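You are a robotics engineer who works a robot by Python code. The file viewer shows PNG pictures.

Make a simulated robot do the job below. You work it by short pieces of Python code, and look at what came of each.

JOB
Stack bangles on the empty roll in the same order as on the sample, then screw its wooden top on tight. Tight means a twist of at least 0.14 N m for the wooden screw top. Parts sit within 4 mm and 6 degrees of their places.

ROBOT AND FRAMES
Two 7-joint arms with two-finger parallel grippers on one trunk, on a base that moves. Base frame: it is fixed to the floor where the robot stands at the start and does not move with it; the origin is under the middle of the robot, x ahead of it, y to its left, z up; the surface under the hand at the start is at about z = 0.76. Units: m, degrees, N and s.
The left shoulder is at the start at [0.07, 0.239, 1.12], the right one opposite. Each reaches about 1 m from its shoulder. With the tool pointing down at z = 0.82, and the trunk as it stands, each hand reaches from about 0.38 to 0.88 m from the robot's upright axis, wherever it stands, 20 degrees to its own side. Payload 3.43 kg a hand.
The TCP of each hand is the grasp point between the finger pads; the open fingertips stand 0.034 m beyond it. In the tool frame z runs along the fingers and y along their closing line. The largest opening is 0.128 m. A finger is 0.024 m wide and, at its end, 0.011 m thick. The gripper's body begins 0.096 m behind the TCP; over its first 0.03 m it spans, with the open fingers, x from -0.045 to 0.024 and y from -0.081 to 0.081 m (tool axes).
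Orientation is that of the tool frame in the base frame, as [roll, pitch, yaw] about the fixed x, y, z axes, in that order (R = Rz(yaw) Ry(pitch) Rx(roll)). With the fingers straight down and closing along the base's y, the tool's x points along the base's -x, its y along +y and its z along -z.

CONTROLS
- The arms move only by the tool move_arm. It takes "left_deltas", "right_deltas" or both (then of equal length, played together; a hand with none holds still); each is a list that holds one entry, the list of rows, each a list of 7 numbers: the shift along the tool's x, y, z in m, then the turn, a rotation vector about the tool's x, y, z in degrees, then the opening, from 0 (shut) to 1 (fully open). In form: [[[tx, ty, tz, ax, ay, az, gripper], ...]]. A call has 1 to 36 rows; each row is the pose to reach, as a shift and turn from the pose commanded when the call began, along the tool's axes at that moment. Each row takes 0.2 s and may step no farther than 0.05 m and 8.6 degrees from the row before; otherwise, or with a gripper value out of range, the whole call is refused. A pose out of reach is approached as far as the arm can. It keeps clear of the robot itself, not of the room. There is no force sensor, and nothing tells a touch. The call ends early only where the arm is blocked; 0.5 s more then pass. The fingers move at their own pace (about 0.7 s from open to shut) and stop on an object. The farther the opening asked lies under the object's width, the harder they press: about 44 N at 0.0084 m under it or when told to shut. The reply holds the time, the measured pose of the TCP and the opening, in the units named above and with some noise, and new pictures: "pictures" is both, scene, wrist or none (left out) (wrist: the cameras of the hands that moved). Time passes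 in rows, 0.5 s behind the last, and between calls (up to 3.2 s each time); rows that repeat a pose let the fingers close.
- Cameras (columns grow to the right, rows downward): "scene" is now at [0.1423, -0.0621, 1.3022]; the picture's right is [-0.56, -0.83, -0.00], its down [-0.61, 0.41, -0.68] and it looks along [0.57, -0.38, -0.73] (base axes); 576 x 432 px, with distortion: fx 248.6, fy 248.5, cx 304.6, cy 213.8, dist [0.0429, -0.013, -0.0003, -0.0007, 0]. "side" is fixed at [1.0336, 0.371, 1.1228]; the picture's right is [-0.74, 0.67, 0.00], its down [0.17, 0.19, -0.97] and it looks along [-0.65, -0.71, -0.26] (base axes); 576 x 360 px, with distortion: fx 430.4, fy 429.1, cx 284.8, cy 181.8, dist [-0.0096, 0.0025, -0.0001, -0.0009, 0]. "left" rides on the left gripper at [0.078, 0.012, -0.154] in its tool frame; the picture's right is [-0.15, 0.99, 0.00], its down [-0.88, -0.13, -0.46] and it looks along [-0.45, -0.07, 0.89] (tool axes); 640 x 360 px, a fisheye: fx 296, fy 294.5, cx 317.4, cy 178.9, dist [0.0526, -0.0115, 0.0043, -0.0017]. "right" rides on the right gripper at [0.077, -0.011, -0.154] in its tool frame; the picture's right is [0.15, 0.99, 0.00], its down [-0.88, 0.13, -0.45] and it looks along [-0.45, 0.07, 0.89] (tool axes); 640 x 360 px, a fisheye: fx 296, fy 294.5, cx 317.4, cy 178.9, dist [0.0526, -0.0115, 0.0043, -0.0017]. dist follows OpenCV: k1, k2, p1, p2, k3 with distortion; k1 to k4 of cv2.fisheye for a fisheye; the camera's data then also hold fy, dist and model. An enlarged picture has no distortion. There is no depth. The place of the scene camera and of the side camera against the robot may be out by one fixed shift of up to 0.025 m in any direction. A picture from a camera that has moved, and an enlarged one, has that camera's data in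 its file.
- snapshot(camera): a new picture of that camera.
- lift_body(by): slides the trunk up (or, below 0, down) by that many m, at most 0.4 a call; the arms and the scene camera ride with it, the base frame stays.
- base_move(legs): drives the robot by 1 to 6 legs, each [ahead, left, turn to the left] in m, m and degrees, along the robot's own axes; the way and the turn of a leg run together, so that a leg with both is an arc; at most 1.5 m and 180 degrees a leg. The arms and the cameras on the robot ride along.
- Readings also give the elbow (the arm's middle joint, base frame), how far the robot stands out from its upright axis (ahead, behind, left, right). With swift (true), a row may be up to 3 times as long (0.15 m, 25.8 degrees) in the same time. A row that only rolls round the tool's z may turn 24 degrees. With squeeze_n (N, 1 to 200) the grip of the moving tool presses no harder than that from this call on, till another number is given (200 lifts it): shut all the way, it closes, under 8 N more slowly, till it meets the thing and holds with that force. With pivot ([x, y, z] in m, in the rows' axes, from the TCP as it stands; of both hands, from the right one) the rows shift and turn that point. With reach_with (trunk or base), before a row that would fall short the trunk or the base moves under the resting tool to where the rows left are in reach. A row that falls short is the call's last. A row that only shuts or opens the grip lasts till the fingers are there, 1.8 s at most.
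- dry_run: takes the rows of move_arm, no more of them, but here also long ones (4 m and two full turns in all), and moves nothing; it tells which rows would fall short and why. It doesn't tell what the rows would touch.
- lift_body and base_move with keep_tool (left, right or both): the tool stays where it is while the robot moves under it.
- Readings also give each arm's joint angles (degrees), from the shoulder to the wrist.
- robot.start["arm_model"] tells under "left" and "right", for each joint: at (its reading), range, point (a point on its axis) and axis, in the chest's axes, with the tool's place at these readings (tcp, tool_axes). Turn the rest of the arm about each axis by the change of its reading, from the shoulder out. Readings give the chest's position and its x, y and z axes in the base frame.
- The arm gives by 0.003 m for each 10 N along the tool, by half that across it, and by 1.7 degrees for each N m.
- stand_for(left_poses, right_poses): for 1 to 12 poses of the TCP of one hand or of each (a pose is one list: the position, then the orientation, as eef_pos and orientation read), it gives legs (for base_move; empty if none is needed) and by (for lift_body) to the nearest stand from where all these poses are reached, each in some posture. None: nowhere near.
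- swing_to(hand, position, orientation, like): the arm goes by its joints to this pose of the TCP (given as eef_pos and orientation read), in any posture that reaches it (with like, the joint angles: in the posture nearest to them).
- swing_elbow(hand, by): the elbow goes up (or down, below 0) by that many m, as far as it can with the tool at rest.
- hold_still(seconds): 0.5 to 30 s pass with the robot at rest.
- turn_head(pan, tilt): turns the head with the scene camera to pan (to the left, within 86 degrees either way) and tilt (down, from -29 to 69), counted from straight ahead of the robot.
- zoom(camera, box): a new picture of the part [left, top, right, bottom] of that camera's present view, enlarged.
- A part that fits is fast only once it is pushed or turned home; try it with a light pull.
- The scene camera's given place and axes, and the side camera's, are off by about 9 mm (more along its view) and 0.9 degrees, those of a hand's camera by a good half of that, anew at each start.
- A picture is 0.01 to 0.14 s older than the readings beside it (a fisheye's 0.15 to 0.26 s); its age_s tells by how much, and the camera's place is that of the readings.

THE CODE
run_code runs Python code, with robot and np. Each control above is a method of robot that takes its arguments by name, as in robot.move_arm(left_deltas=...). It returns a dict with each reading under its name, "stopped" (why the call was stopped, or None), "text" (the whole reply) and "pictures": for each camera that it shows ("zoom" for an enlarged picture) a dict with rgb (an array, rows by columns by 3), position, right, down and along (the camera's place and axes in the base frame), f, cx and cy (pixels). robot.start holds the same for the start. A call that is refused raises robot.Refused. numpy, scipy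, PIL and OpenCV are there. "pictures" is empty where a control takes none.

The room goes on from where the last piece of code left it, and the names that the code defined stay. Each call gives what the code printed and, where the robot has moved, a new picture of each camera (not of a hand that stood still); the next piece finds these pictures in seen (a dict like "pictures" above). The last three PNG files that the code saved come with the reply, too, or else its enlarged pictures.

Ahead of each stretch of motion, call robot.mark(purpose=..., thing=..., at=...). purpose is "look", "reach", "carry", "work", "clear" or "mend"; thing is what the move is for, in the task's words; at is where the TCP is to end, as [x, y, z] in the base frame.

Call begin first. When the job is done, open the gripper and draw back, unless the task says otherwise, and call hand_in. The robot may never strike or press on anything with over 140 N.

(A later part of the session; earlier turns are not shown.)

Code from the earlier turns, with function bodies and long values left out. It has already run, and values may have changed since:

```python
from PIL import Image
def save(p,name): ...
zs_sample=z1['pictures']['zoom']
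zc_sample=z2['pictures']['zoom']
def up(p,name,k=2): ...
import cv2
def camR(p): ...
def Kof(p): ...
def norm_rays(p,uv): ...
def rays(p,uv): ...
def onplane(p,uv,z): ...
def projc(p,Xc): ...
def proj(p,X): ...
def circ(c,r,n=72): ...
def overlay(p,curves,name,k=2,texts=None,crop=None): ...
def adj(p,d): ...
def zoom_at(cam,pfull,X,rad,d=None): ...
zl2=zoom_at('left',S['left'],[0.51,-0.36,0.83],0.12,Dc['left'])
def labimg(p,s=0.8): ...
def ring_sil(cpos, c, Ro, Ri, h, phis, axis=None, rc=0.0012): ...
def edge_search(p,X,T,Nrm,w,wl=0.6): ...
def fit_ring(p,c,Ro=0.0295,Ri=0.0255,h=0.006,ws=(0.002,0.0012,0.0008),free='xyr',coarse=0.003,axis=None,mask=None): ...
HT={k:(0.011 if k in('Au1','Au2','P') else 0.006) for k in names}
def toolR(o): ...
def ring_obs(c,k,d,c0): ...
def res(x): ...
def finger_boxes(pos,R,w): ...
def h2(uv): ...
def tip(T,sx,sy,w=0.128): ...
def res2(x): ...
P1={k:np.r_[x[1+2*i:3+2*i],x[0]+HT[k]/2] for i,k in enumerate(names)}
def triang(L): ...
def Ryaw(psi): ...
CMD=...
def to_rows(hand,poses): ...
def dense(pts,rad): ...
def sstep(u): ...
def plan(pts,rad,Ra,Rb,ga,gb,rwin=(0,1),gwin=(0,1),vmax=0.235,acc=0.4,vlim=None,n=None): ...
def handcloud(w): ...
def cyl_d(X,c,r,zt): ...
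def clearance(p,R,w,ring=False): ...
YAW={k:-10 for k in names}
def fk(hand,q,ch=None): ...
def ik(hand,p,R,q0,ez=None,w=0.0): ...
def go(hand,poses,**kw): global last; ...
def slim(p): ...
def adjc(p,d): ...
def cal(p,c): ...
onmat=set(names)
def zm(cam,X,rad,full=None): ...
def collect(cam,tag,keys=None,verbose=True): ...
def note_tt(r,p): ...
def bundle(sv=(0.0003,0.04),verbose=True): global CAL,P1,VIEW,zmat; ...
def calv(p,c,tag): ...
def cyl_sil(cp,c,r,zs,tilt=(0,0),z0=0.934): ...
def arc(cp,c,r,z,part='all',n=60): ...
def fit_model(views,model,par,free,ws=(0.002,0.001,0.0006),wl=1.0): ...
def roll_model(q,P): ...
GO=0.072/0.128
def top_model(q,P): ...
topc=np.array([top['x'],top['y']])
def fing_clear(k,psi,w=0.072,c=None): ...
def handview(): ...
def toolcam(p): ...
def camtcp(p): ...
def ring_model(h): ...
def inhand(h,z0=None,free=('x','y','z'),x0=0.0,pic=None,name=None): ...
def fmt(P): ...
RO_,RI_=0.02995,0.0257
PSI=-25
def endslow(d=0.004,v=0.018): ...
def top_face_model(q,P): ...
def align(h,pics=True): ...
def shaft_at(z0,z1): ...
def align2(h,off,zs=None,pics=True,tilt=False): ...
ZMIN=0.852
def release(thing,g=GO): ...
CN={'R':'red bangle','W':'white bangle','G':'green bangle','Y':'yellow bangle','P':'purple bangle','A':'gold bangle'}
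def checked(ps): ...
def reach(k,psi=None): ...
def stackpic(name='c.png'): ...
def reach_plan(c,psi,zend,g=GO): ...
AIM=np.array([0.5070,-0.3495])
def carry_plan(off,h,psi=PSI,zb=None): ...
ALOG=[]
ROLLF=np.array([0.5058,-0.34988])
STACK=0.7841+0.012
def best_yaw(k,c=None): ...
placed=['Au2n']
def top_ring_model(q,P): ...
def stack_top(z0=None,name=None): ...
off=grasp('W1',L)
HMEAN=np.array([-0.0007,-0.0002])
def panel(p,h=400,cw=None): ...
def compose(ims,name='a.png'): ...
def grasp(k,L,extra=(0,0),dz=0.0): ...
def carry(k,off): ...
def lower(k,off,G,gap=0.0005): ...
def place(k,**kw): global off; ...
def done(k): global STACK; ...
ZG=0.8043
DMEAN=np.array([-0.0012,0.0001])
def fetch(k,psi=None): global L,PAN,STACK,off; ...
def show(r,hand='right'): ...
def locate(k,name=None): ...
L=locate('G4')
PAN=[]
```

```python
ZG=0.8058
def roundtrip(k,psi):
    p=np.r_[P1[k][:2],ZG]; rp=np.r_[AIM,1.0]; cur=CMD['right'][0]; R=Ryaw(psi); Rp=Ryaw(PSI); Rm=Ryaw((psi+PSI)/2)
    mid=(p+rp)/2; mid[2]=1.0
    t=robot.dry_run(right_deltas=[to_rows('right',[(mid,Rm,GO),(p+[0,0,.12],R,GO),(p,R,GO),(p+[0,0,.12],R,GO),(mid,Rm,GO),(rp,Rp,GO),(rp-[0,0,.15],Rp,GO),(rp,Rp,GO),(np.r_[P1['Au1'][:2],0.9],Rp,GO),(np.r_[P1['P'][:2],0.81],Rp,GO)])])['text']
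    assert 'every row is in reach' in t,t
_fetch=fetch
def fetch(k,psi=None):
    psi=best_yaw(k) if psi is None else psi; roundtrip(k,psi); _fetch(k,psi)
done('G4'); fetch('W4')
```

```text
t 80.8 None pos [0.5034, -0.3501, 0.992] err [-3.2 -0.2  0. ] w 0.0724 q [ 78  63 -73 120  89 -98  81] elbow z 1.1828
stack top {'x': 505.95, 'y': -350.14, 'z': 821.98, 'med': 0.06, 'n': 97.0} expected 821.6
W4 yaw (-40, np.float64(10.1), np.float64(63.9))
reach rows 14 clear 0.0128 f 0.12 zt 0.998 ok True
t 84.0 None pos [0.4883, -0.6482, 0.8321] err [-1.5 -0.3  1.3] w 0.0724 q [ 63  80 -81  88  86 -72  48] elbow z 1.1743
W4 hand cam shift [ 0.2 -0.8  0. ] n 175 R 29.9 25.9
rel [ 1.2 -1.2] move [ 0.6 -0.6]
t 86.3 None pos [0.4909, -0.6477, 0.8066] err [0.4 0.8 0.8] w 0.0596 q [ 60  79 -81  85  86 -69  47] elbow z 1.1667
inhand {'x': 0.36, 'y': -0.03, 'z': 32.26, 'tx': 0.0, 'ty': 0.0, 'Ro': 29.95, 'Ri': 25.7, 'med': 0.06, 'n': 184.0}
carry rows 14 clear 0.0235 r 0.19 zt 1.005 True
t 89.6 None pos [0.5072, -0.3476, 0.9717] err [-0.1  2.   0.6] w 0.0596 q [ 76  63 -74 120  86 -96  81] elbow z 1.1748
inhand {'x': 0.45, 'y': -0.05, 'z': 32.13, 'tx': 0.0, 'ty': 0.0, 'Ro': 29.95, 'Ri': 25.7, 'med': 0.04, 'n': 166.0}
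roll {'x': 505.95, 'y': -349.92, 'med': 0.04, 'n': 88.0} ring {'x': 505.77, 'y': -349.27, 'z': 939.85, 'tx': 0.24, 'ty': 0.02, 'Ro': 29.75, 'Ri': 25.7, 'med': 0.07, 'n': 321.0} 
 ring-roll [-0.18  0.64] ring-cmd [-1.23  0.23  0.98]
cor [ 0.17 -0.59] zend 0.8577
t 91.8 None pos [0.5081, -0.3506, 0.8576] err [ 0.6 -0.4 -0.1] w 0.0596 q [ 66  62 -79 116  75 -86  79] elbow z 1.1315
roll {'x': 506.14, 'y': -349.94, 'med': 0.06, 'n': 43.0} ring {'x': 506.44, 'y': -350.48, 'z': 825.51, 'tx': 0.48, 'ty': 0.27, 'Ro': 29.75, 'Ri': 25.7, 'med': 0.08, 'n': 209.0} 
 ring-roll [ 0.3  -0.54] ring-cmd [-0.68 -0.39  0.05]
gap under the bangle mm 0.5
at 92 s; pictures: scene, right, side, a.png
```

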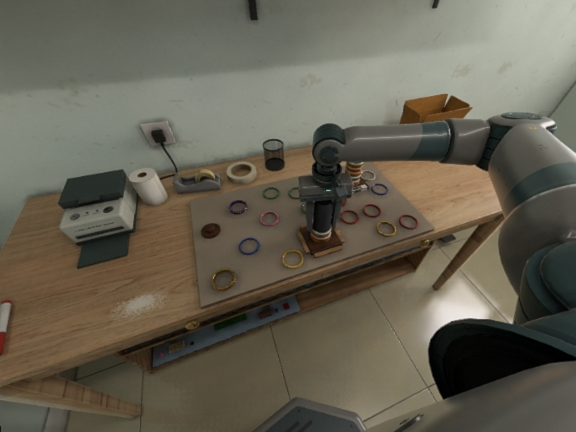

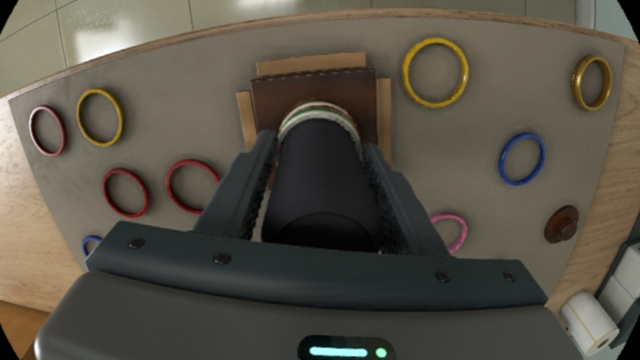

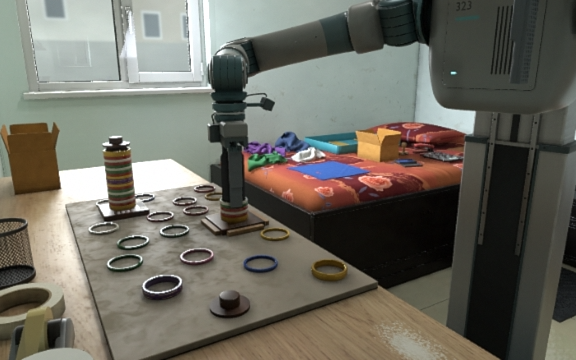

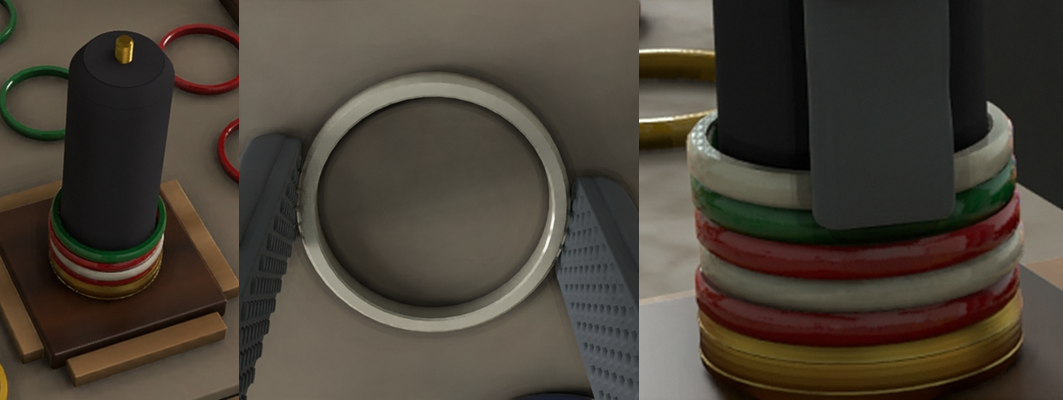

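```python
for k in HT:
    if HT[k]<0.01: HT[k]=0.0065
DMEAN=np.array([-0.0011,-0.0001])
def reach_plan(c,psi,zend,g=GO):
    R=Ryaw(psi); cur=CMD['right'][0]; end=np.r_[c[:2],zend]; z0=max(cur[2],0.998); dist=np.linalg.norm(end[:2]-cur[:2])
    for f1,r2,rw in [(0.75,0.15,0.9),(0.6,0.15,0.8),(0.5,0.13,0.7),(0.4,0.11,0.62),(0.3,0.08,0.55),(0.2,0.05,0.5),(0.12,0.03,0.45)]:
      for zt in (z0,z0+0.012,z0+0.025):
        pts=[cur,np.r_[end[:2],zt],end]; rad=[(f1*dist,min(r2,zt-zend-0.01))]; kw=dict(rwin=(0,rw),gwin=(0.1,0.7))
        fine=plan(pts,rad,CMD['right'][1],R,CMD['right'][2],g,n=70,**kw)
        cl=[min(min(v) for v in clearance(p,Rr,gg*.128).values()) for p,Rr,gg in fine]
        ok=all(c_>(0.0115 if np.linalg.norm(p[:2]-cur[:2])<0.06 else min(0.02,cl[-1]-0.002)) for c_,(p,_,_) in zip(cl,fine))
        if ok: break
      if ok: break
    ps=plan(pts,rad,CMD['right'][1],R,CMD['right'][2],g,vlim=endslow(0.003,0.02),**kw); print('reach rows',len(ps),'clear',round(min(cl),4),'f',f1,'zt',round(zt,3),'ok',ok)
    assert ok
    return ps
done('W4'); fetch('G3')
```

```text
t 93.9 None pos [0.5066, -0.3489, 0.9926] err [-0.9  1.3  0.6] w 0.0721 q [ 77  63 -72 120  88 -99  81] elbow z 1.1777
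stack top {'x': 506.32, 'y': -350.25, 'z': 828.44, 'med': 0.06, 'n': 104.0} expected 828.3
G3 yaw (15, np.float64(29.5), np.float64(30.5))
reach rows 10 clear 0.0238 f 0.75 zt 0.998 ok True
t 96.3 None pos [0.6257, -0.3934, 0.8304] err [-1.7  1.3 -0.4] w 0.0721 q [ 67  53 -78  89  77 -83  21] elbow z 1.1184
G3 hand cam shift [-1.8 -0.4  0. ] n 177 R 29.1 25.5
rel [ 1.6 -1.5] move [ 0.8 -0.8]
t 98.8 None pos [0.6284, -0.3945, 0.8074] err [0.2 0.9 1.6] w 0.0583 q [ 65  52 -79  87  75 -81  20] elbow z 1.1066
inhand {'x': -0.36, 'y': -0.06, 'z': 33.16, 'tx': 0.0, 'ty': 0.0, 'Ro': 29.95, 'Ri': 25.7, 'med': 0.06, 'n': 103.0}
carry rows 12 clear 0.0243 r 0.19 zt 1.006 True
t 101.7 None pos [0.5079, -0.3489, 0.9719] err [ 1.2  0.4 -0.2] w 0.0583 q [ 75  63 -73 120  86 -96  80] elbow z 1.1724
inhand {'x': -0.38, 'y': -0.02, 'z': 32.26, 'tx': 0.0, 'ty': 0.0, 'Ro': 29.95, 'Ri': 25.7, 'med': 0.1, 'n': 175.0}
roll {'x': 506.03, 'y': -349.97, 'med': 0.04, 'n': 93.0} ring {'x': 507.16, 'y': -349.48, 'z': 939.08, 'tx': 0.07, 'ty': -0.07, 'Ro': 29.75, 'Ri': 25.7, 'med': 0.07, 'n': 334.0} 
 ring-roll [1.12 0.49] ring-cmd [0.16 0.02 0.11]
cor [-0.33 -0.35] zend 0.8648
t 103.8 None pos [0.5065, -0.3492, 0.8652] err [0.1 0.4 0.4] w 0.0583 q [ 65  62 -78 117  75 -86  79] elbow z 1.1319
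roll {'x': 506.1, 'y': -349.95, 'med': 0.04, 'n': 42.0} ring {'x': 505.52, 'y': -349.95, 'z': 831.83, 'tx': 0.72, 'ty': 0.11, 'Ro': 29.75, 'Ri': 25.7, 'med': 0.11, 'n': 195.0} 
 ring-roll [-0.59  0.01] ring-cmd [-1.18 -0.11 -0.3 ]
gap under the bangle mm 0.2
at 104 s; pictures: scene, right, side, a.png
```

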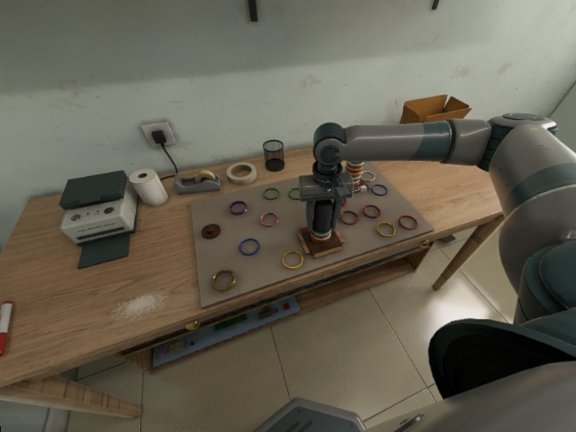

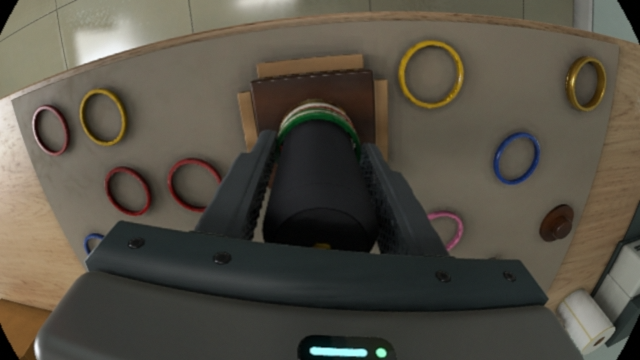

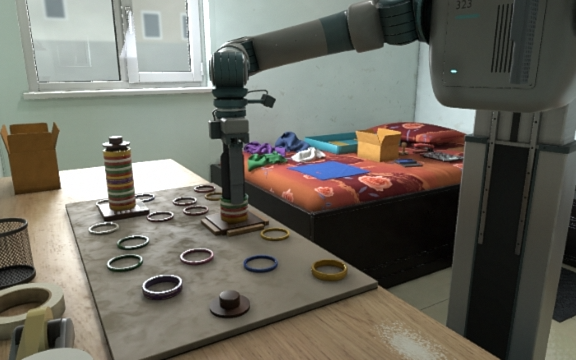

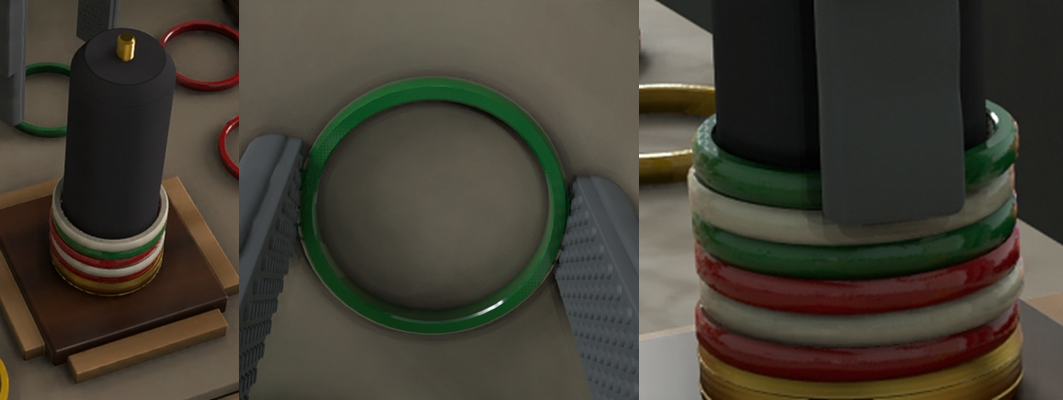

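```python
ROLLF=np.array([0.5060,-0.3499]); DMEAN=np.array([-0.00115,-0.0001]); HMEAN=np.array([-0.0006,-0.0001])
done('G3'); fetch('R4')
```

```text
t 105.9 None pos [0.5065, -0.3507, 0.9922] err [ 0.1 -1.1  0.2] w 0.0719 q [ 76  63 -71 120  88 -99  80] elbow z 1.1776
stack top {'x': 505.54, 'y': -349.86, 'z': 834.72, 'med': 0.06, 'n': 97.0} expected 834.9
R4 yaw (-40, np.float64(9.9), np.float64(44.5))
reach rows 10 clear 0.0179 f 0.75 zt 1.01 ok True
t 108.2 None pos [0.5239, -0.4808, 0.8319] err [-0.6  0.6  1.1] w 0.0719 q [ 62  70 -77 103  78 -79  73] elbow z 1.1424
R4 hand cam shift [0.1 1.1 0. ] n 156 R 29.3 25.7
rel [0.9 0.3] move [0.4 0.1]
t 110.7 None pos [0.5239, -0.4803, 0.8059] err [-1.   1.   0.1] w 0.0592 q [ 61  69 -80 101  77 -76  73] elbow z 1.1361
inhand {'x': -1.15, 'y': -0.06, 'z': 33.16, 'tx': 0.0, 'ty': 0.0, 'Ro': 29.95, 'Ri': 25.7, 'med': 0.07, 'n': 106.0}
carry rows 11 clear 0.0246 r 0.19 zt 1.006 True
t 113.3 None pos [0.5066, -0.3486, 0.971] err [ 0.6  0.4 -1.1] w 0.0592 q [ 75  63 -73 120  86 -96  80] elbow z 1.1753
inhand {'x': -1.07, 'y': -0.01, 'z': 32.23, 'tx': 0.0, 'ty': 0.0, 'Ro': 29.95, 'Ri': 25.7, 'med': 0.11, 'n': 166.0}
roll {'x': 506.04, 'y': -349.96, 'med': 0.04, 'n': 92.0} ring {'x': 506.17, 'y': -349.91, 'z': 939.34, 'tx': 0.01, 'ty': -0.07, 'Ro': 29.75, 'Ri': 25.7, 'med': 0.07, 'n': 335.0} 
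 ring-roll [0.12 0.05] ring-cmd [-0.83 -0.41  0.37]
cor [ 0.23 -0.25] zend 0.8712
t 115.7 None pos [0.5065, -0.3498, 0.8711] err [ 0.3 -0.6 -0.1] w 0.0592 q [ 65  62 -77 117  76 -87  79] elbow z 1.1338
roll {'x': 506.14, 'y': -349.72, 'med': 0.03, 'n': 47.0} ring {'x': 505.88, 'y': -350.11, 'z': 838.29, 'tx': -0.01, 'ty': -0.02, 'Ro': 29.75, 'Ri': 25.7, 'med': 0.08, 'n': 207.0} 
 ring-roll [-0.27 -0.4 ] ring-cmd [-1.32 -0.4  -0.26]
gap under the bangle mm 0.2
at 116 s; pictures: scene, right, side, a.png
```

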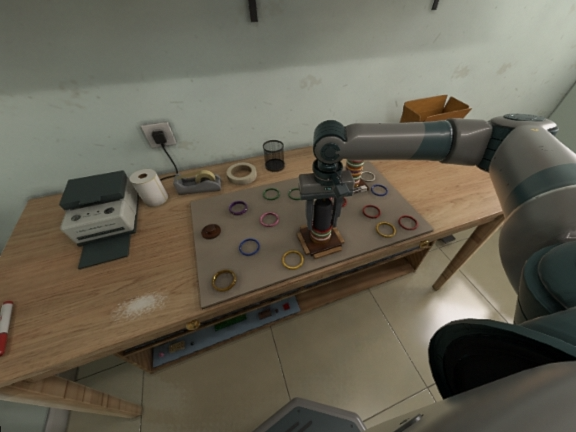

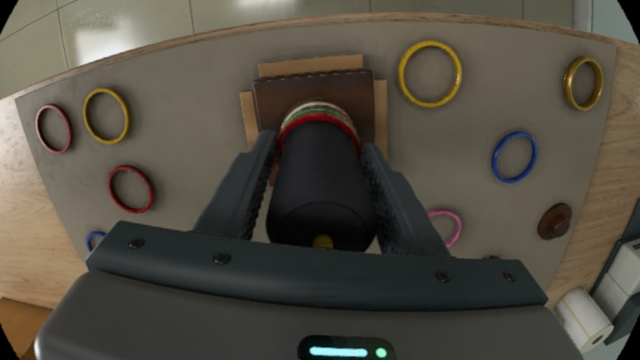

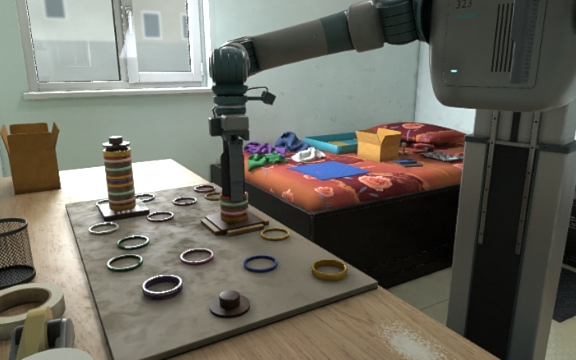

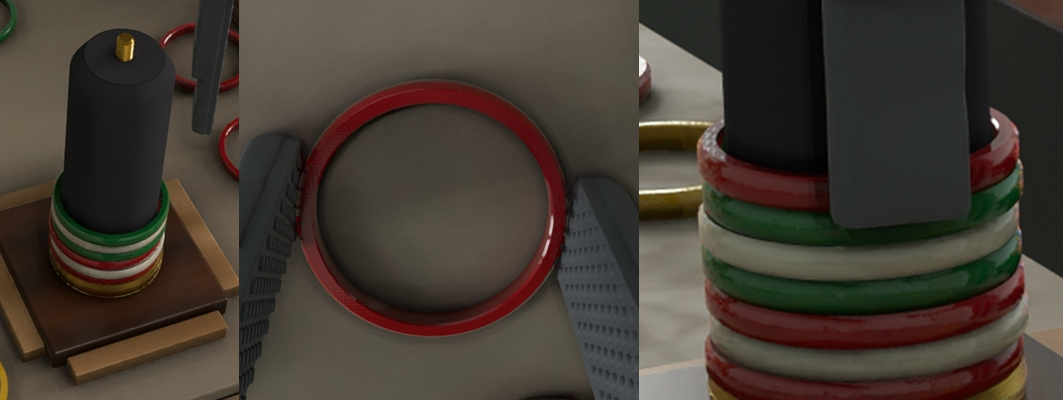

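```python
q=calv(zc_sample,'scene','start'); sb=onplane(q,[(156,294),(232,383),(369,345)],0.784); print(sb.round(4))
sb=np.r_[sb,[sb[0]+sb[2]-sb[1]]][:,:2]; print('sample foot centre',sb.mean(0))
samp,e_=triang([(calv(zs_sample,'side','start'),(272,43)),(calv(zc_sample,'scene','start'),(311,57))]); print(samp)
q=calv(zl2,'left','start'); cl_=onplane(q,[h2(u) for u in [(599,352),(983,381),(1088,500),(1130,868),(1070,955),(728,932),(628,833),(538,459)]],0.781)[:,:2]; print(cl_.round(4))
def poly_d(X,poly): return min(-cv2.pointPolygonTest((poly*1000).astype(np.float32),(float(x[0]*1000),float(x[1]*1000)),True) for x in X)/1000
def fing_clear(k,psi,w=0.072,c=None):
    c=P1[k][:2] if c is None else c; R=Ryaw(psi); g=np.array([[x,sg*y,0] for x in np.linspace(-.012,.012,7) for y in (w/2,w/2+.0055,w/2+.011) for sg in (1,-1)])
    X=(g@R.T)[:,:2]+c; d={o:np.linalg.norm(X-P1[o][:2],axis=1).min()-0.0297 for o in onmat if o!=k}
    if k!='TOP': d['TOP']=np.linalg.norm(X-topc,axis=1).min()-0.0292
    d['stand']=poly_d(X,cl_); d['sample']=poly_d(X,sb)
    o=min(d,key=d.get); return round(d[o]*1000,1),o
for k in ['Y1','P','Y2','R5','G2','W2','G1','R3','W3','R6','Au1']: print(fing_clear(k,best_yaw(k)))
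compose([panel(zc_sample)])
```

```text
[[ 0.7116 -0.5561  0.784 ]
 [ 0.6135 -0.5375  0.784 ]
 [ 0.5984 -0.6343  0.784 ]]
sample foot centre [ 0.65497887 -0.59522012]
[ 0.65373284 -0.59442369  0.95239103]
[[ 0.4365 -0.3786]
 [ 0.4535 -0.2954]
 [ 0.4791 -0.28  ]
 [ 0.5573 -0.2977]
 [ 0.5752 -0.3201]
 [ 0.5578 -0.4043]
 [ 0.5322 -0.4186]
 [ 0.454  -0.4021]]
Y1 yaw (-55, 16.5, np.float64(28.0))
(16.5, 'stand')
P yaw (-25, np.float64(45.7), np.float64(194.8))
(np.float64(45.7), 'K')
Y2 yaw (-40, np.float64(10.1), np.float64(116.0))
(np.float64(10.1), 'R6')
R5 yaw (-25, np.float64(42.9), np.float64(70.5))
(np.float64(42.9), 'Y2')
G2 yaw (-25, np.float64(14.3), np.float64(79.4))
(np.float64(14.3), 'G1')
W2 yaw (90, 27.9, np.float64(31.5))
(27.9, 'sample')
G1 yaw (-25, np.float64(14.3), np.float64(127.5))
(np.float64(14.3), 'G2')
R3 yaw (-50, 26.5, np.float64(28.0))
(26.5, 'sample')
W3 yaw (85, np.float64(7.7), np.float64(12.7))
(np.float64(7.7), 'B2')
R6 yaw (-40, np.float64(10.1), np.float64(142.0))
(np.float64(10.1), 'Y2')
Au1 yaw (-25, np.float64(61.8), np.float64(192.9))
(np.float64(61.8), 'B1')
at 116 s; pictures: a.png
```

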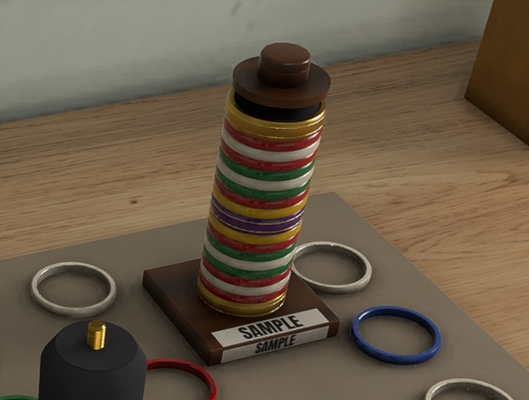

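```python
done('R4'); fetch('Y1')
```

```text
t 117.8 None pos [0.5061, -0.349, 0.9915] err [-0.1  0.2 -0.5] w 0.0721 q [ 77  63 -72 120  88 -98  81] elbow z 1.1804
stack top {'x': 505.82, 'y': -349.96, 'z': 841.11, 'med': 0.05, 'n': 100.0} expected 841.3
Y1 yaw (-55, 16.5, np.float64(28.0))
reach rows 9 clear 0.0191 f 0.75 zt 1.01 ok True
t 120.1 None pos [0.4874, -0.2379, 0.8306] err [ 2.4  1.5 -0.2] w 0.0721 q [ 62  50 -80 121  69 -89 125] elbow z 1.0863
Y1 hand cam shift [ 0.5 -0.1  0. ] n 182 R 29.5 25.6
rel [-0.7 -0.5] move [-0.4 -0.3]
t 122.5 None pos [0.484, -0.24, 0.8071] err [-0.7 -0.4  1.3] w 0.0593 q [ 61  49 -82 120  67 -87 125] elbow z 1.077
inhand {'x': 0.3, 'y': -0.04, 'z': 32.2, 'tx': 0.0, 'ty': 0.0, 'Ro': 29.95, 'Ri': 25.7, 'med': 0.1, 'n': 164.0}
carry rows 11 clear 0.0234 r 0.19 zt 1.005 True
t 125.2 None pos [0.5094, -0.3496, 0.973] err [ 2.1 -0.   1.8] w 0.0593 q [ 76  63 -74 120  87 -97  80] elbow z 1.1713
inhand {'x': 0.17, 'y': -0.03, 'z': 32.36, 'tx': 0.0, 'ty': 0.0, 'Ro': 29.95, 'Ri': 25.7, 'med': 0.1, 'n': 179.0}
roll {'x': 506.16, 'y': -349.62, 'med': 0.04, 'n': 93.0} ring {'x': 507.69, 'y': -348.85, 'z': 939.51, 'tx': 0.05, 'ty': -0.11, 'Ro': 29.75, 'Ri': 25.7, 'med': 0.05, 'n': 349.0} 
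 ring-roll [1.52 0.78] ring-cmd [0.69 0.65 0.54]
cor [-0.22 -0.47] zend 0.8772
t 127.1 None pos [0.5062, -0.3497, 0.8778] err [-0.9  0.4  0.6] w 0.0593 q [ 67  62 -78 117  77 -88  79] elbow z 1.1361
roll {'x': 505.96, 'y': -349.64, 'med': 0.04, 'n': 41.0} ring {'x': 505.97, 'y': -350.12, 'z': 845.34, 'tx': -0.12, 'ty': 0.38, 'Ro': 29.75, 'Ri': 25.7, 'med': 0.08, 'n': 209.0} 
 ring-roll [ 0.01 -0.49] ring-cmd [-0.87 -0.13  0.39]
gap under the bangle mm 0.9
at 127 s; pictures: scene, right, side, a.png
```

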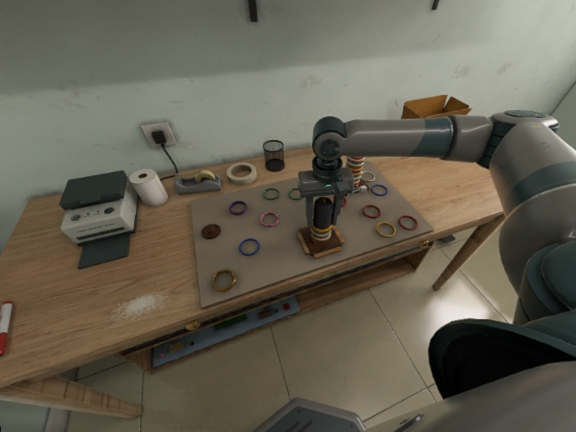

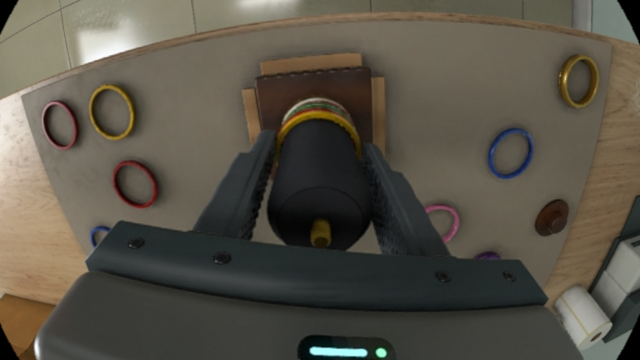

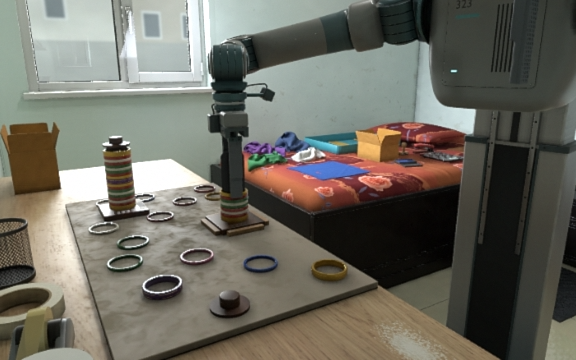

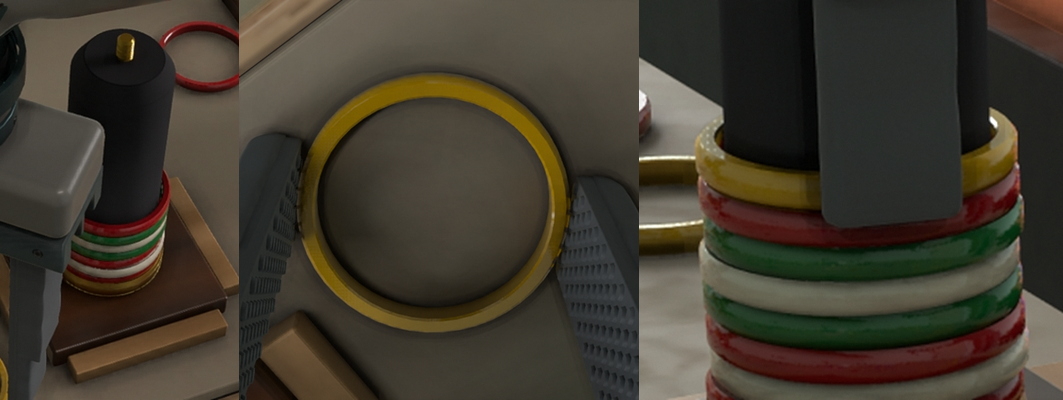

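```python
done('Y1'); fetch('P')
```

```text
t 129.1 None pos [0.5083, -0.3496, 0.9929] err [1.2 0.5 0.9] w 0.0723 q [ 76  63 -71 120  88 -99  81] elbow z 1.1804
stack top {'x': 506.02, 'y': -350.06, 'z': 847.46, 'med': 0.05, 'n': 104.0} expected 847.7
P yaw (-25, np.float64(45.7), np.float64(194.8))
reach rows 12 clear 0.0141 f 0.75 zt 0.998 ok True
t 132.5 None pos [0.7603, -0.1884, 0.8302] err [ 1.2 -0.1 -0.6] w 0.0723 q [ 74  21 -80  58  75 -85  61] elbow z 1.1075
P hand cam shift [-0.1 -1.9  0. ] n 135 R 29.4 25.9
rel [ 0.8 -0.8] move [ 0.4 -0.4]
t 135.0 None pos [0.761, -0.1897, 0.807] err [ 1.5 -1.   0.2] w 0.0576 q [ 72  20 -80  55  74 -83  60] elbow z 1.0939
inhand {'x': -0.72, 'y': 0.04, 'z': 31.98, 'tx': 0.0, 'ty': 0.0, 'Ro': 29.95, 'Ri': 25.7, 'med': 0.09, 'n': 133.0}
carry rows 14 clear 0.0257 r 0.19 zt 1.008 True
t 138.6 None pos [0.507, -0.3517, 0.9744] err [ 0.7 -2.5  0.7] w 0.0576 q [ 75  63 -73 120  86 -97  80] elbow z 1.1777
inhand {'x': -0.33, 'y': -0.0, 'z': 30.05, 'tx': 0.0, 'ty': 0.0, 'Ro': 29.95, 'Ri': 25.7, 'med': 0.08, 'n': 142.0}
roll {'x': 506.0, 'y': -349.63, 'med': 0.04, 'n': 94.0} ring {'x': 506.31, 'y': -351.63, 'z': 943.07, 'tx': 0.11, 'ty': 0.02, 'Ro': 29.75, 'Ri': 25.7, 'med': 0.09, 'n': 273.0} 
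 ring-roll [ 0.31 -2.  ] ring-cmd [-0.69 -2.13  1.34]
cor [0.31 0.16] zend 0.8851
t 140.6 None pos [0.5047, -0.3486, 0.8852] err [-1.9  0.5  0.1] w 0.0576 q [ 66  62 -76 118  77 -88  80] elbow z 1.1387
roll {'x': 505.99, 'y': -349.62, 'med': 0.06, 'n': 44.0} ring {'x': 505.68, 'y': -349.93, 'z': 853.69, 'tx': 0.31, 'ty': 0.55, 'Ro': 29.75, 'Ri': 25.7, 'med': 0.1, 'n': 190.0} 
 ring-roll [-0.32 -0.31] ring-cmd [-1.45 -0.65 -0.4 ]
gap under the bangle mm 0.1
at 141 s; pictures: scene, right, side, a.png
```

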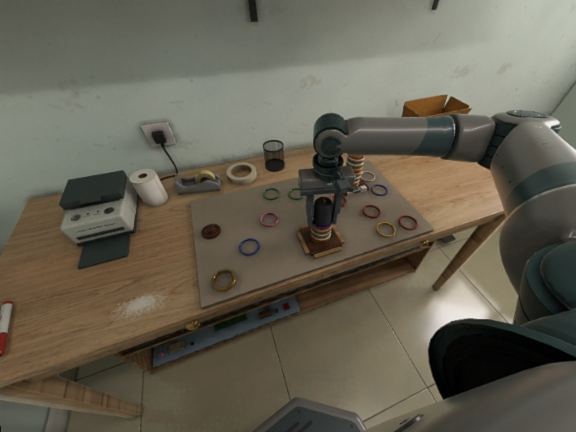

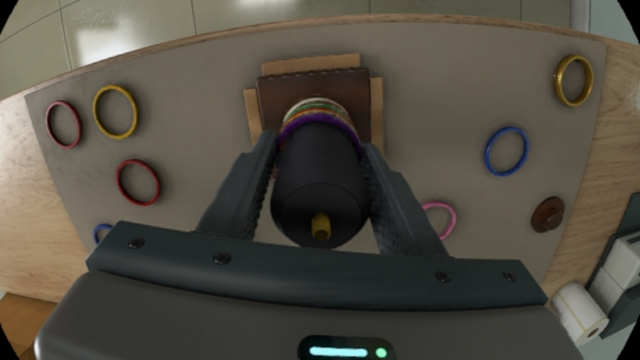

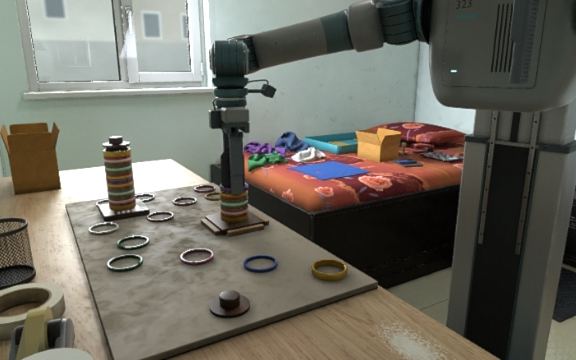

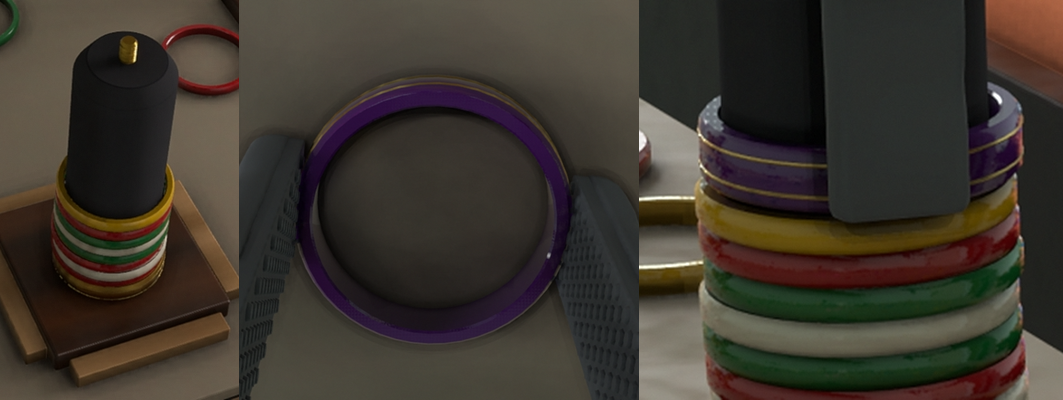

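```python
def grasp(k,L,extra=(0,0),dz=0.0):
    p=handview(); T=camtcp(p); cur,R,g=CMD['right']
    rel=L['c'][:2]-T[0][:2]; d=0.5*(rel+(P1[k][:2]-cur[:2]))+np.array(extra)
    print('rel',(rel*1000).round(1),'move',(d*1000).round(1)); assert np.linalg.norm(d)<0.008
    zg=ZG+dz; H=cur[2]-zg; ps=[]
    for fz,fx in [(0.72,0.6),(0.36,1),(0.11,1),(0.02,1),(0,1)]: ps.append((np.r_[cur[:2]+d*fx,zg+H*fz],R,g))
    ps.append((ps[-1][0],R,0.0))
    robot.mark(purpose='reach',thing=CN[k[0]],at=ps[-1][0].round(4).tolist()); r=go('right',checked(ps),squeeze_n=10)
    z=robot.zoom(camera='right',box=[258,90,382,214])['pictures']['zoom']; PAN.append(panel(z)); compose(PAN)
    P=inhand(HT[k],pic=z); print('inhand',fmt(P))
    assert 0.056<r['right_grip_width']<0.0605 and P['n']>80 and abs(P['y'])<0.001 and abs(P['x'])<0.008 and 0.026<P['z']<0.034
    # the fit on the mat reads up to 1 mm too deep for dark bangles: use the known seat of a bangle gripped on the mat
    z_=0.0355-HT[k]/2+0.8*dz; P=inhand(HT[k],z0=z_,free=('x','y'),pic=z,x0=P['x'])
    onmat.discard(k); return np.array([P['x'],P['y'],P['z']])
def carry(k,off):
    ps=checked(carry_plan(off,HT[k])); robot.mark(purpose='carry',thing=CN[k[0]],at=ps[-1][0].round(4).tolist()); r=go('right',ps)
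    assert 0.056<r['right_grip_width']<0.0605
    P=inhand(HT[k],x0=off[0]); print('inhand',fmt(P))
    e,G,B=align2(HT[k],off,zs=(max(0.895,STACK+0.003),0.92) if STACK<0.91 else (0.919,0.9215),tilt=True,pics=False); ALOG.append((k,'hover',e,G,B,CMD['right'][0]+CMD['right'][1]@off))
    return e,G,B,np.array([P['x'],P['y'],P['z']])
done('P'); fetch('Y2')
```

```text
t 142.6 None pos [0.5067, -0.3509, 0.9933] err [ 0.1 -1.8  1.3] w 0.0718 q [ 77  63 -72 120  88 -98  81] elbow z 1.1837
stack top {'x': 505.36, 'y': -349.04, 'z': 859.25, 'med': 0.07, 'n': 96.0} expected 859.6
Y2 yaw (-40, np.float64(10.1), np.float64(116.0))
reach rows 11 clear 0.0166 f 0.75 zt 1.023 ok True
t 145.2 None pos [0.4244, -0.5474, 0.8311] err [ 0.4 -0.1  0.3] w 0.0718 q [ 56  86 -79 112  79 -70  68] elbow z 1.1884
Y2 hand cam shift [-1.1  0.3  0. ] n 176 R 29.6 25.8
rel [0.9 0.2] move [0.4 0.1]
t 147.7 None pos [0.4244, -0.5486, 0.8057] err [-0.  -1.5 -0.1] w 0.0594 q [ 54  84 -80 110  77 -67  68] elbow z 1.1792
inhand {'x': 0.54, 'y': -0.06, 'z': 31.99, 'tx': 0.0, 'ty': 0.0, 'Ro': 29.95, 'Ri': 25.7, 'med': 0.09, 'n': 142.0}
carry rows 13 clear 0.0237 r 0.19 zt 1.005 True
t 150.7 None pos [0.5084, -0.3484, 0.9706] err [ 1.   1.2 -0.6] w 0.0594 q [ 74  63 -72 120  86 -97  81] elbow z 1.1742
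inhand {'x': 0.41, 'y': -0.04, 'z': 32.23, 'tx': 0.0, 'ty': 0.0, 'Ro': 29.95, 'Ri': 25.7, 'med': 0.09, 'n': 177.0}
roll {'x': 505.96, 'y': -349.68, 'med': 0.04, 'n': 90.0} ring {'x': 506.17, 'y': -349.05, 'z': 938.58, 'tx': 0.16, 'ty': 0.05, 'Ro': 29.75, 'Ri': 25.7, 'med': 0.07, 'n': 349.0} 
 ring-roll [0.21 0.63] ring-cmd [-0.83  0.45 -0.39]
cor [ 0.18 -0.44] zend 0.8954
t 152.4 None pos [0.508, -0.3495, 0.8946] err [ 0.4  0.6 -0.8] w 0.0594 q [ 68  62 -76 118  78 -89  80] elbow z 1.1451
roll {'x': 505.91, 'y': -349.71, 'med': 0.06, 'n': 56.0} ring {'x': 506.77, 'y': -349.39, 'z': 863.03, 'tx': 0.64, 'ty': 0.06, 'Ro': 29.75, 'Ri': 25.7, 'med': 0.08, 'n': 214.0} 
 ring-roll [0.86 0.32] ring-cmd [-0.43  0.56 -0.14]
gap under the bangle mm 0.4
at 152 s; pictures: scene, right, side, a.png
```

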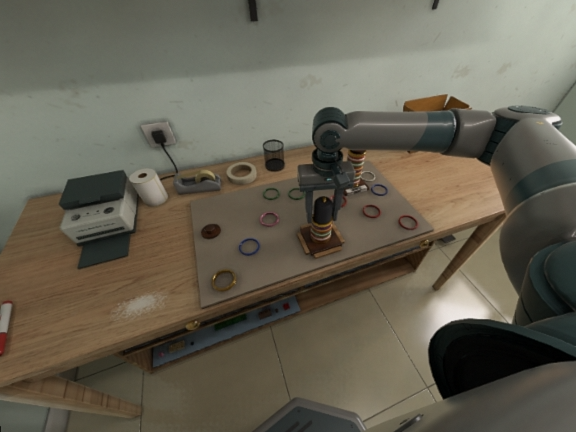

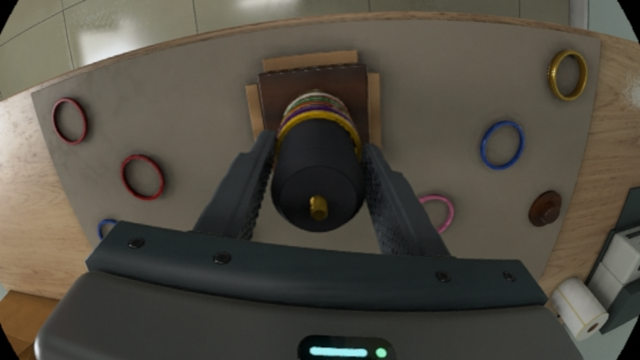

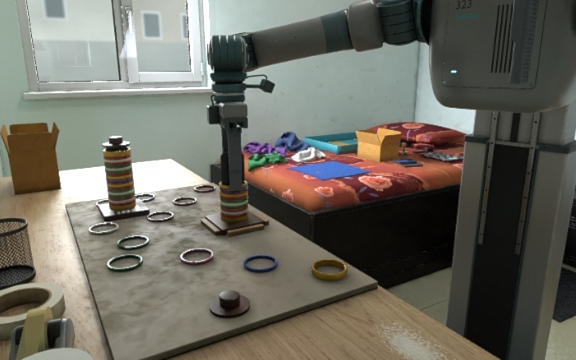

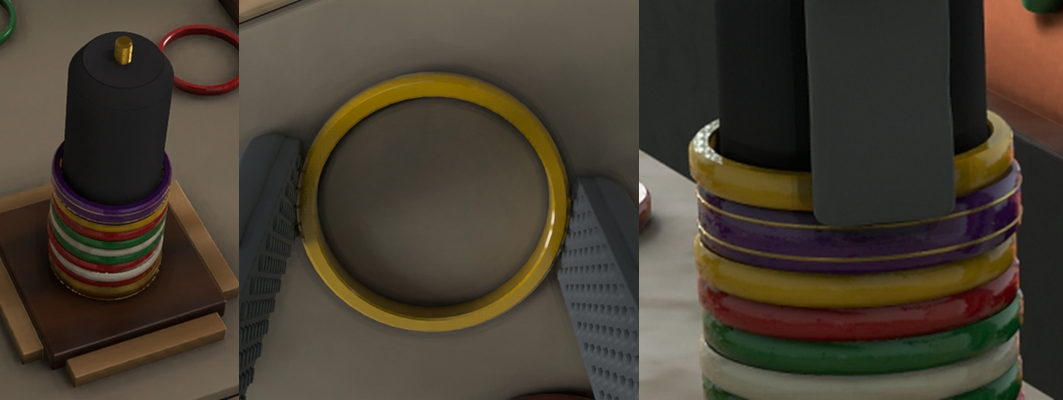

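```python
DMEAN=np.array([-0.00105,-0.0001])
done('Y2'); fetch('R5')
```

```text
t 154.3 None pos [0.5071, -0.3489, 0.9918] err [-0.5  1.2 -0.2] w 0.0722 q [ 76  63 -71 120  88 -99  81] elbow z 1.1759
stack top {'x': 506.88, 'y': -349.19, 'z': 865.69, 'med': 0.06, 'n': 102.0} expected 865.9
R5 yaw (-25, np.float64(45.4), np.float64(70.5))
reach rows 11 clear 0.0151 f 0.75 zt 1.01 ok True
t 156.8 None pos [0.5063, -0.5646, 0.8291] err [-0.8 -0.  -1.7] w 0.0722 q [ 64  76 -81  97  82 -74  46] elbow z 1.1628
R5 hand cam shift [-1.4 -1.1  0. ] n 166 R 29.4 25.7
rel [1.2 0.1] move [0.6 0. ]
t 159.3 None pos [0.5075, -0.5658, 0.8055] err [-0.2 -1.3 -0.3] w 0.0576 q [ 62  75 -81  95  81 -72  46] elbow z 1.1518
inhand {'x': 0.04, 'y': -0.17, 'z': 32.87, 'tx': 0.0, 'ty': 0.0, 'Ro': 29.95, 'Ri': 25.7, 'med': 0.13, 'n': 133.0}
carry rows 13 clear 0.0236 r 0.19 zt 1.005 True
t 162.4 None pos [0.5061, -0.3495, 0.9723] err [-1.1 -0.1  1.1] w 0.0577 q [ 76  63 -74 120  87 -96  81] elbow z 1.1707
inhand {'x': 0.06, 'y': 0.0, 'z': 32.16, 'tx': 0.0, 'ty': 0.0, 'Ro': 29.95, 'Ri': 25.7, 'med': 0.11, 'n': 170.0}
roll {'x': 505.92, 'y': -349.77, 'med': 0.04, 'n': 92.0} ring {'x': 505.86, 'y': -349.06, 'z': 939.23, 'tx': 0.18, 'ty': -0.04, 'Ro': 29.75, 'Ri': 25.7, 'med': 0.06, 'n': 338.0} 
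 ring-roll [-0.07  0.71] ring-cmd [-1.14  0.44  0.26]
cor [ 0.13 -0.48] zend 0.9018
t 164.1 None pos [0.5058, -0.3507, 0.9015] err [-1.5 -0.8 -0.3] w 0.0577 q [ 69  63 -76 118  79 -90  80] elbow z 1.1423
roll {'x': 505.99, 'y': -349.67, 'med': 0.05, 'n': 48.0} ring {'x': 505.88, 'y': -349.85, 'z': 869.27, 'tx': 1.13, 'ty': 0.88, 'Ro': 29.75, 'Ri': 25.7, 'med': 0.09, 'n': 189.0} 
 ring-roll [-0.11 -0.18] ring-cmd [-1.31  0.09 -0.28]
gap under the bangle mm 0.2
at 164 s; pictures: scene, right, side, a.png
```

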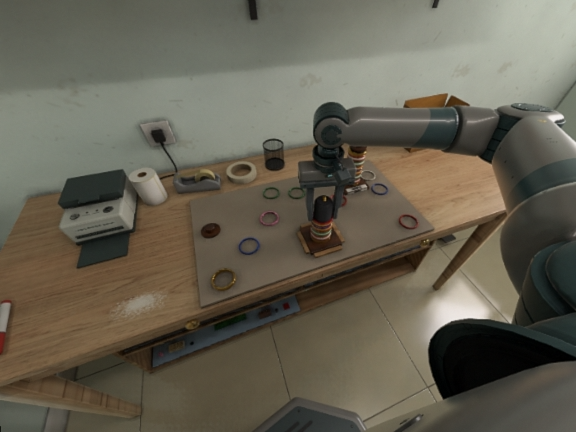

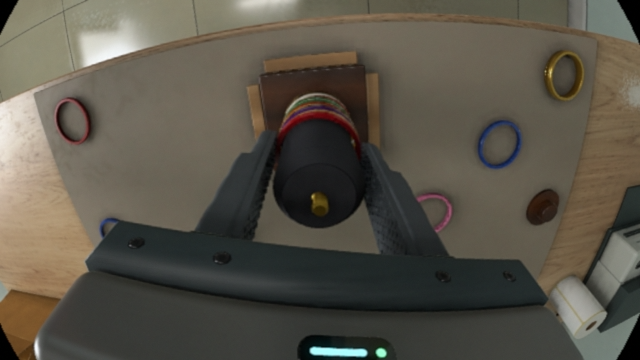

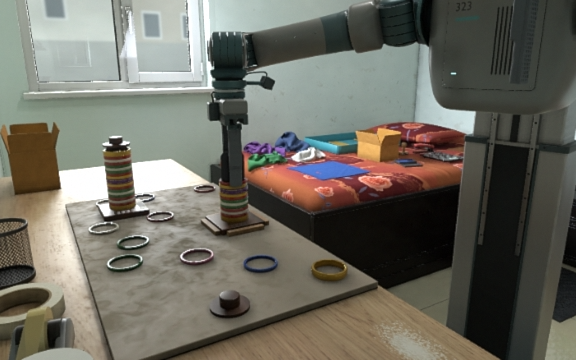

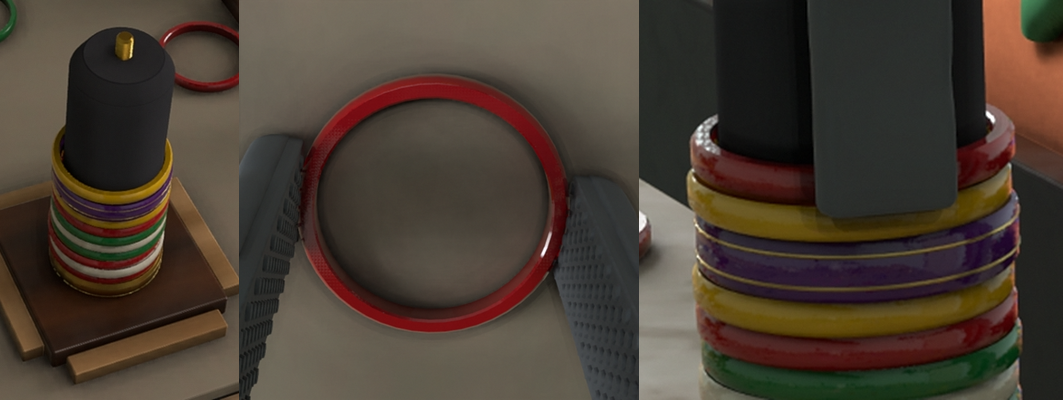

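```python
done('R5'); fetch('G2')
```

```text
t 165.9 None pos [0.5079, -0.3492, 0.9929] err [0.6 0.7 0.9] w 0.0717 q [ 77  63 -72 120  88 -98  81] elbow z 1.1801
stack top {'x': 506.03, 'y': -349.49, 'z': 872.03, 'med': 0.05, 'n': 99.0} expected 872.3
G2 yaw (-25, np.float64(14.3), np.float64(79.4))
reach rows 11 clear 0.0236 f 0.75 zt 0.998 ok True
t 168.7 None pos [0.7171, -0.3939, 0.8309] err [0.1 0.7 0.1] w 0.0717 q [ 71  42 -78  66  77 -84  49] elbow z 1.1123
G2 hand cam shift [-1.4  0.3  0. ] n 153 R 29.4 25.8
rel [ 0.7 -0.6] move [ 0.4 -0.3]
t 171.0 None pos [0.7179, -0.3949, 0.8061] err [0.5 0.  0.3] w 0.0593 q [ 69  41 -78  64  76 -82  48] elbow z 1.0993
inhand {'x': -0.42, 'y': 0.03, 'z': 33.39, 'tx': 0.0, 'ty': 0.0, 'Ro': 29.95, 'Ri': 25.7, 'med': 0.08, 'n': 114.0}
carry rows 13 clear 0.0233 r 0.19 zt 1.005 True
t 174.0 None pos [0.5066, -0.35, 0.9712] err [-0.3 -0.5 -0. ] w 0.0592 q [ 75  63 -72 120  86 -97  81] elbow z 1.1715
inhand {'x': -0.23, 'y': -0.01, 'z': 32.15, 'tx': 0.0, 'ty': 0.0, 'Ro': 29.95, 'Ri': 25.7, 'med': 0.1, 'n': 169.0}
roll {'x': 506.03, 'y': -349.63, 'med': 0.04, 'n': 93.0} ring {'x': 505.78, 'y': -349.16, 'z': 939.18, 'tx': 0.01, 'ty': 0.06, 'Ro': 29.75, 'Ri': 25.7, 'med': 0.06, 'n': 336.0} 
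 ring-roll [-0.25  0.47] ring-cmd [-1.22  0.34  0.21]
cor [ 0.16 -0.41] zend 0.9081
t 175.8 None pos [0.5077, -0.3501, 0.9076] err [ 0.7 -0.2 -0.5] w 0.0592 q [ 70  63 -76 119  80 -91  80] elbow z 1.1473
roll {'x': 506.06, 'y': -349.66, 'med': 0.03, 'n': 46.0} ring {'x': 506.37, 'y': -349.95, 'z': 875.64, 'tx': 0.31, 'ty': 0.37, 'Ro': 29.75, 'Ri': 25.7, 'med': 0.09, 'n': 206.0} 
 ring-roll [ 0.31 -0.29] ring-cmd [-0.83 -0.01 -0.27]
gap under the bangle mm 0.2
at 176 s; pictures: scene, right, side, a.png
```

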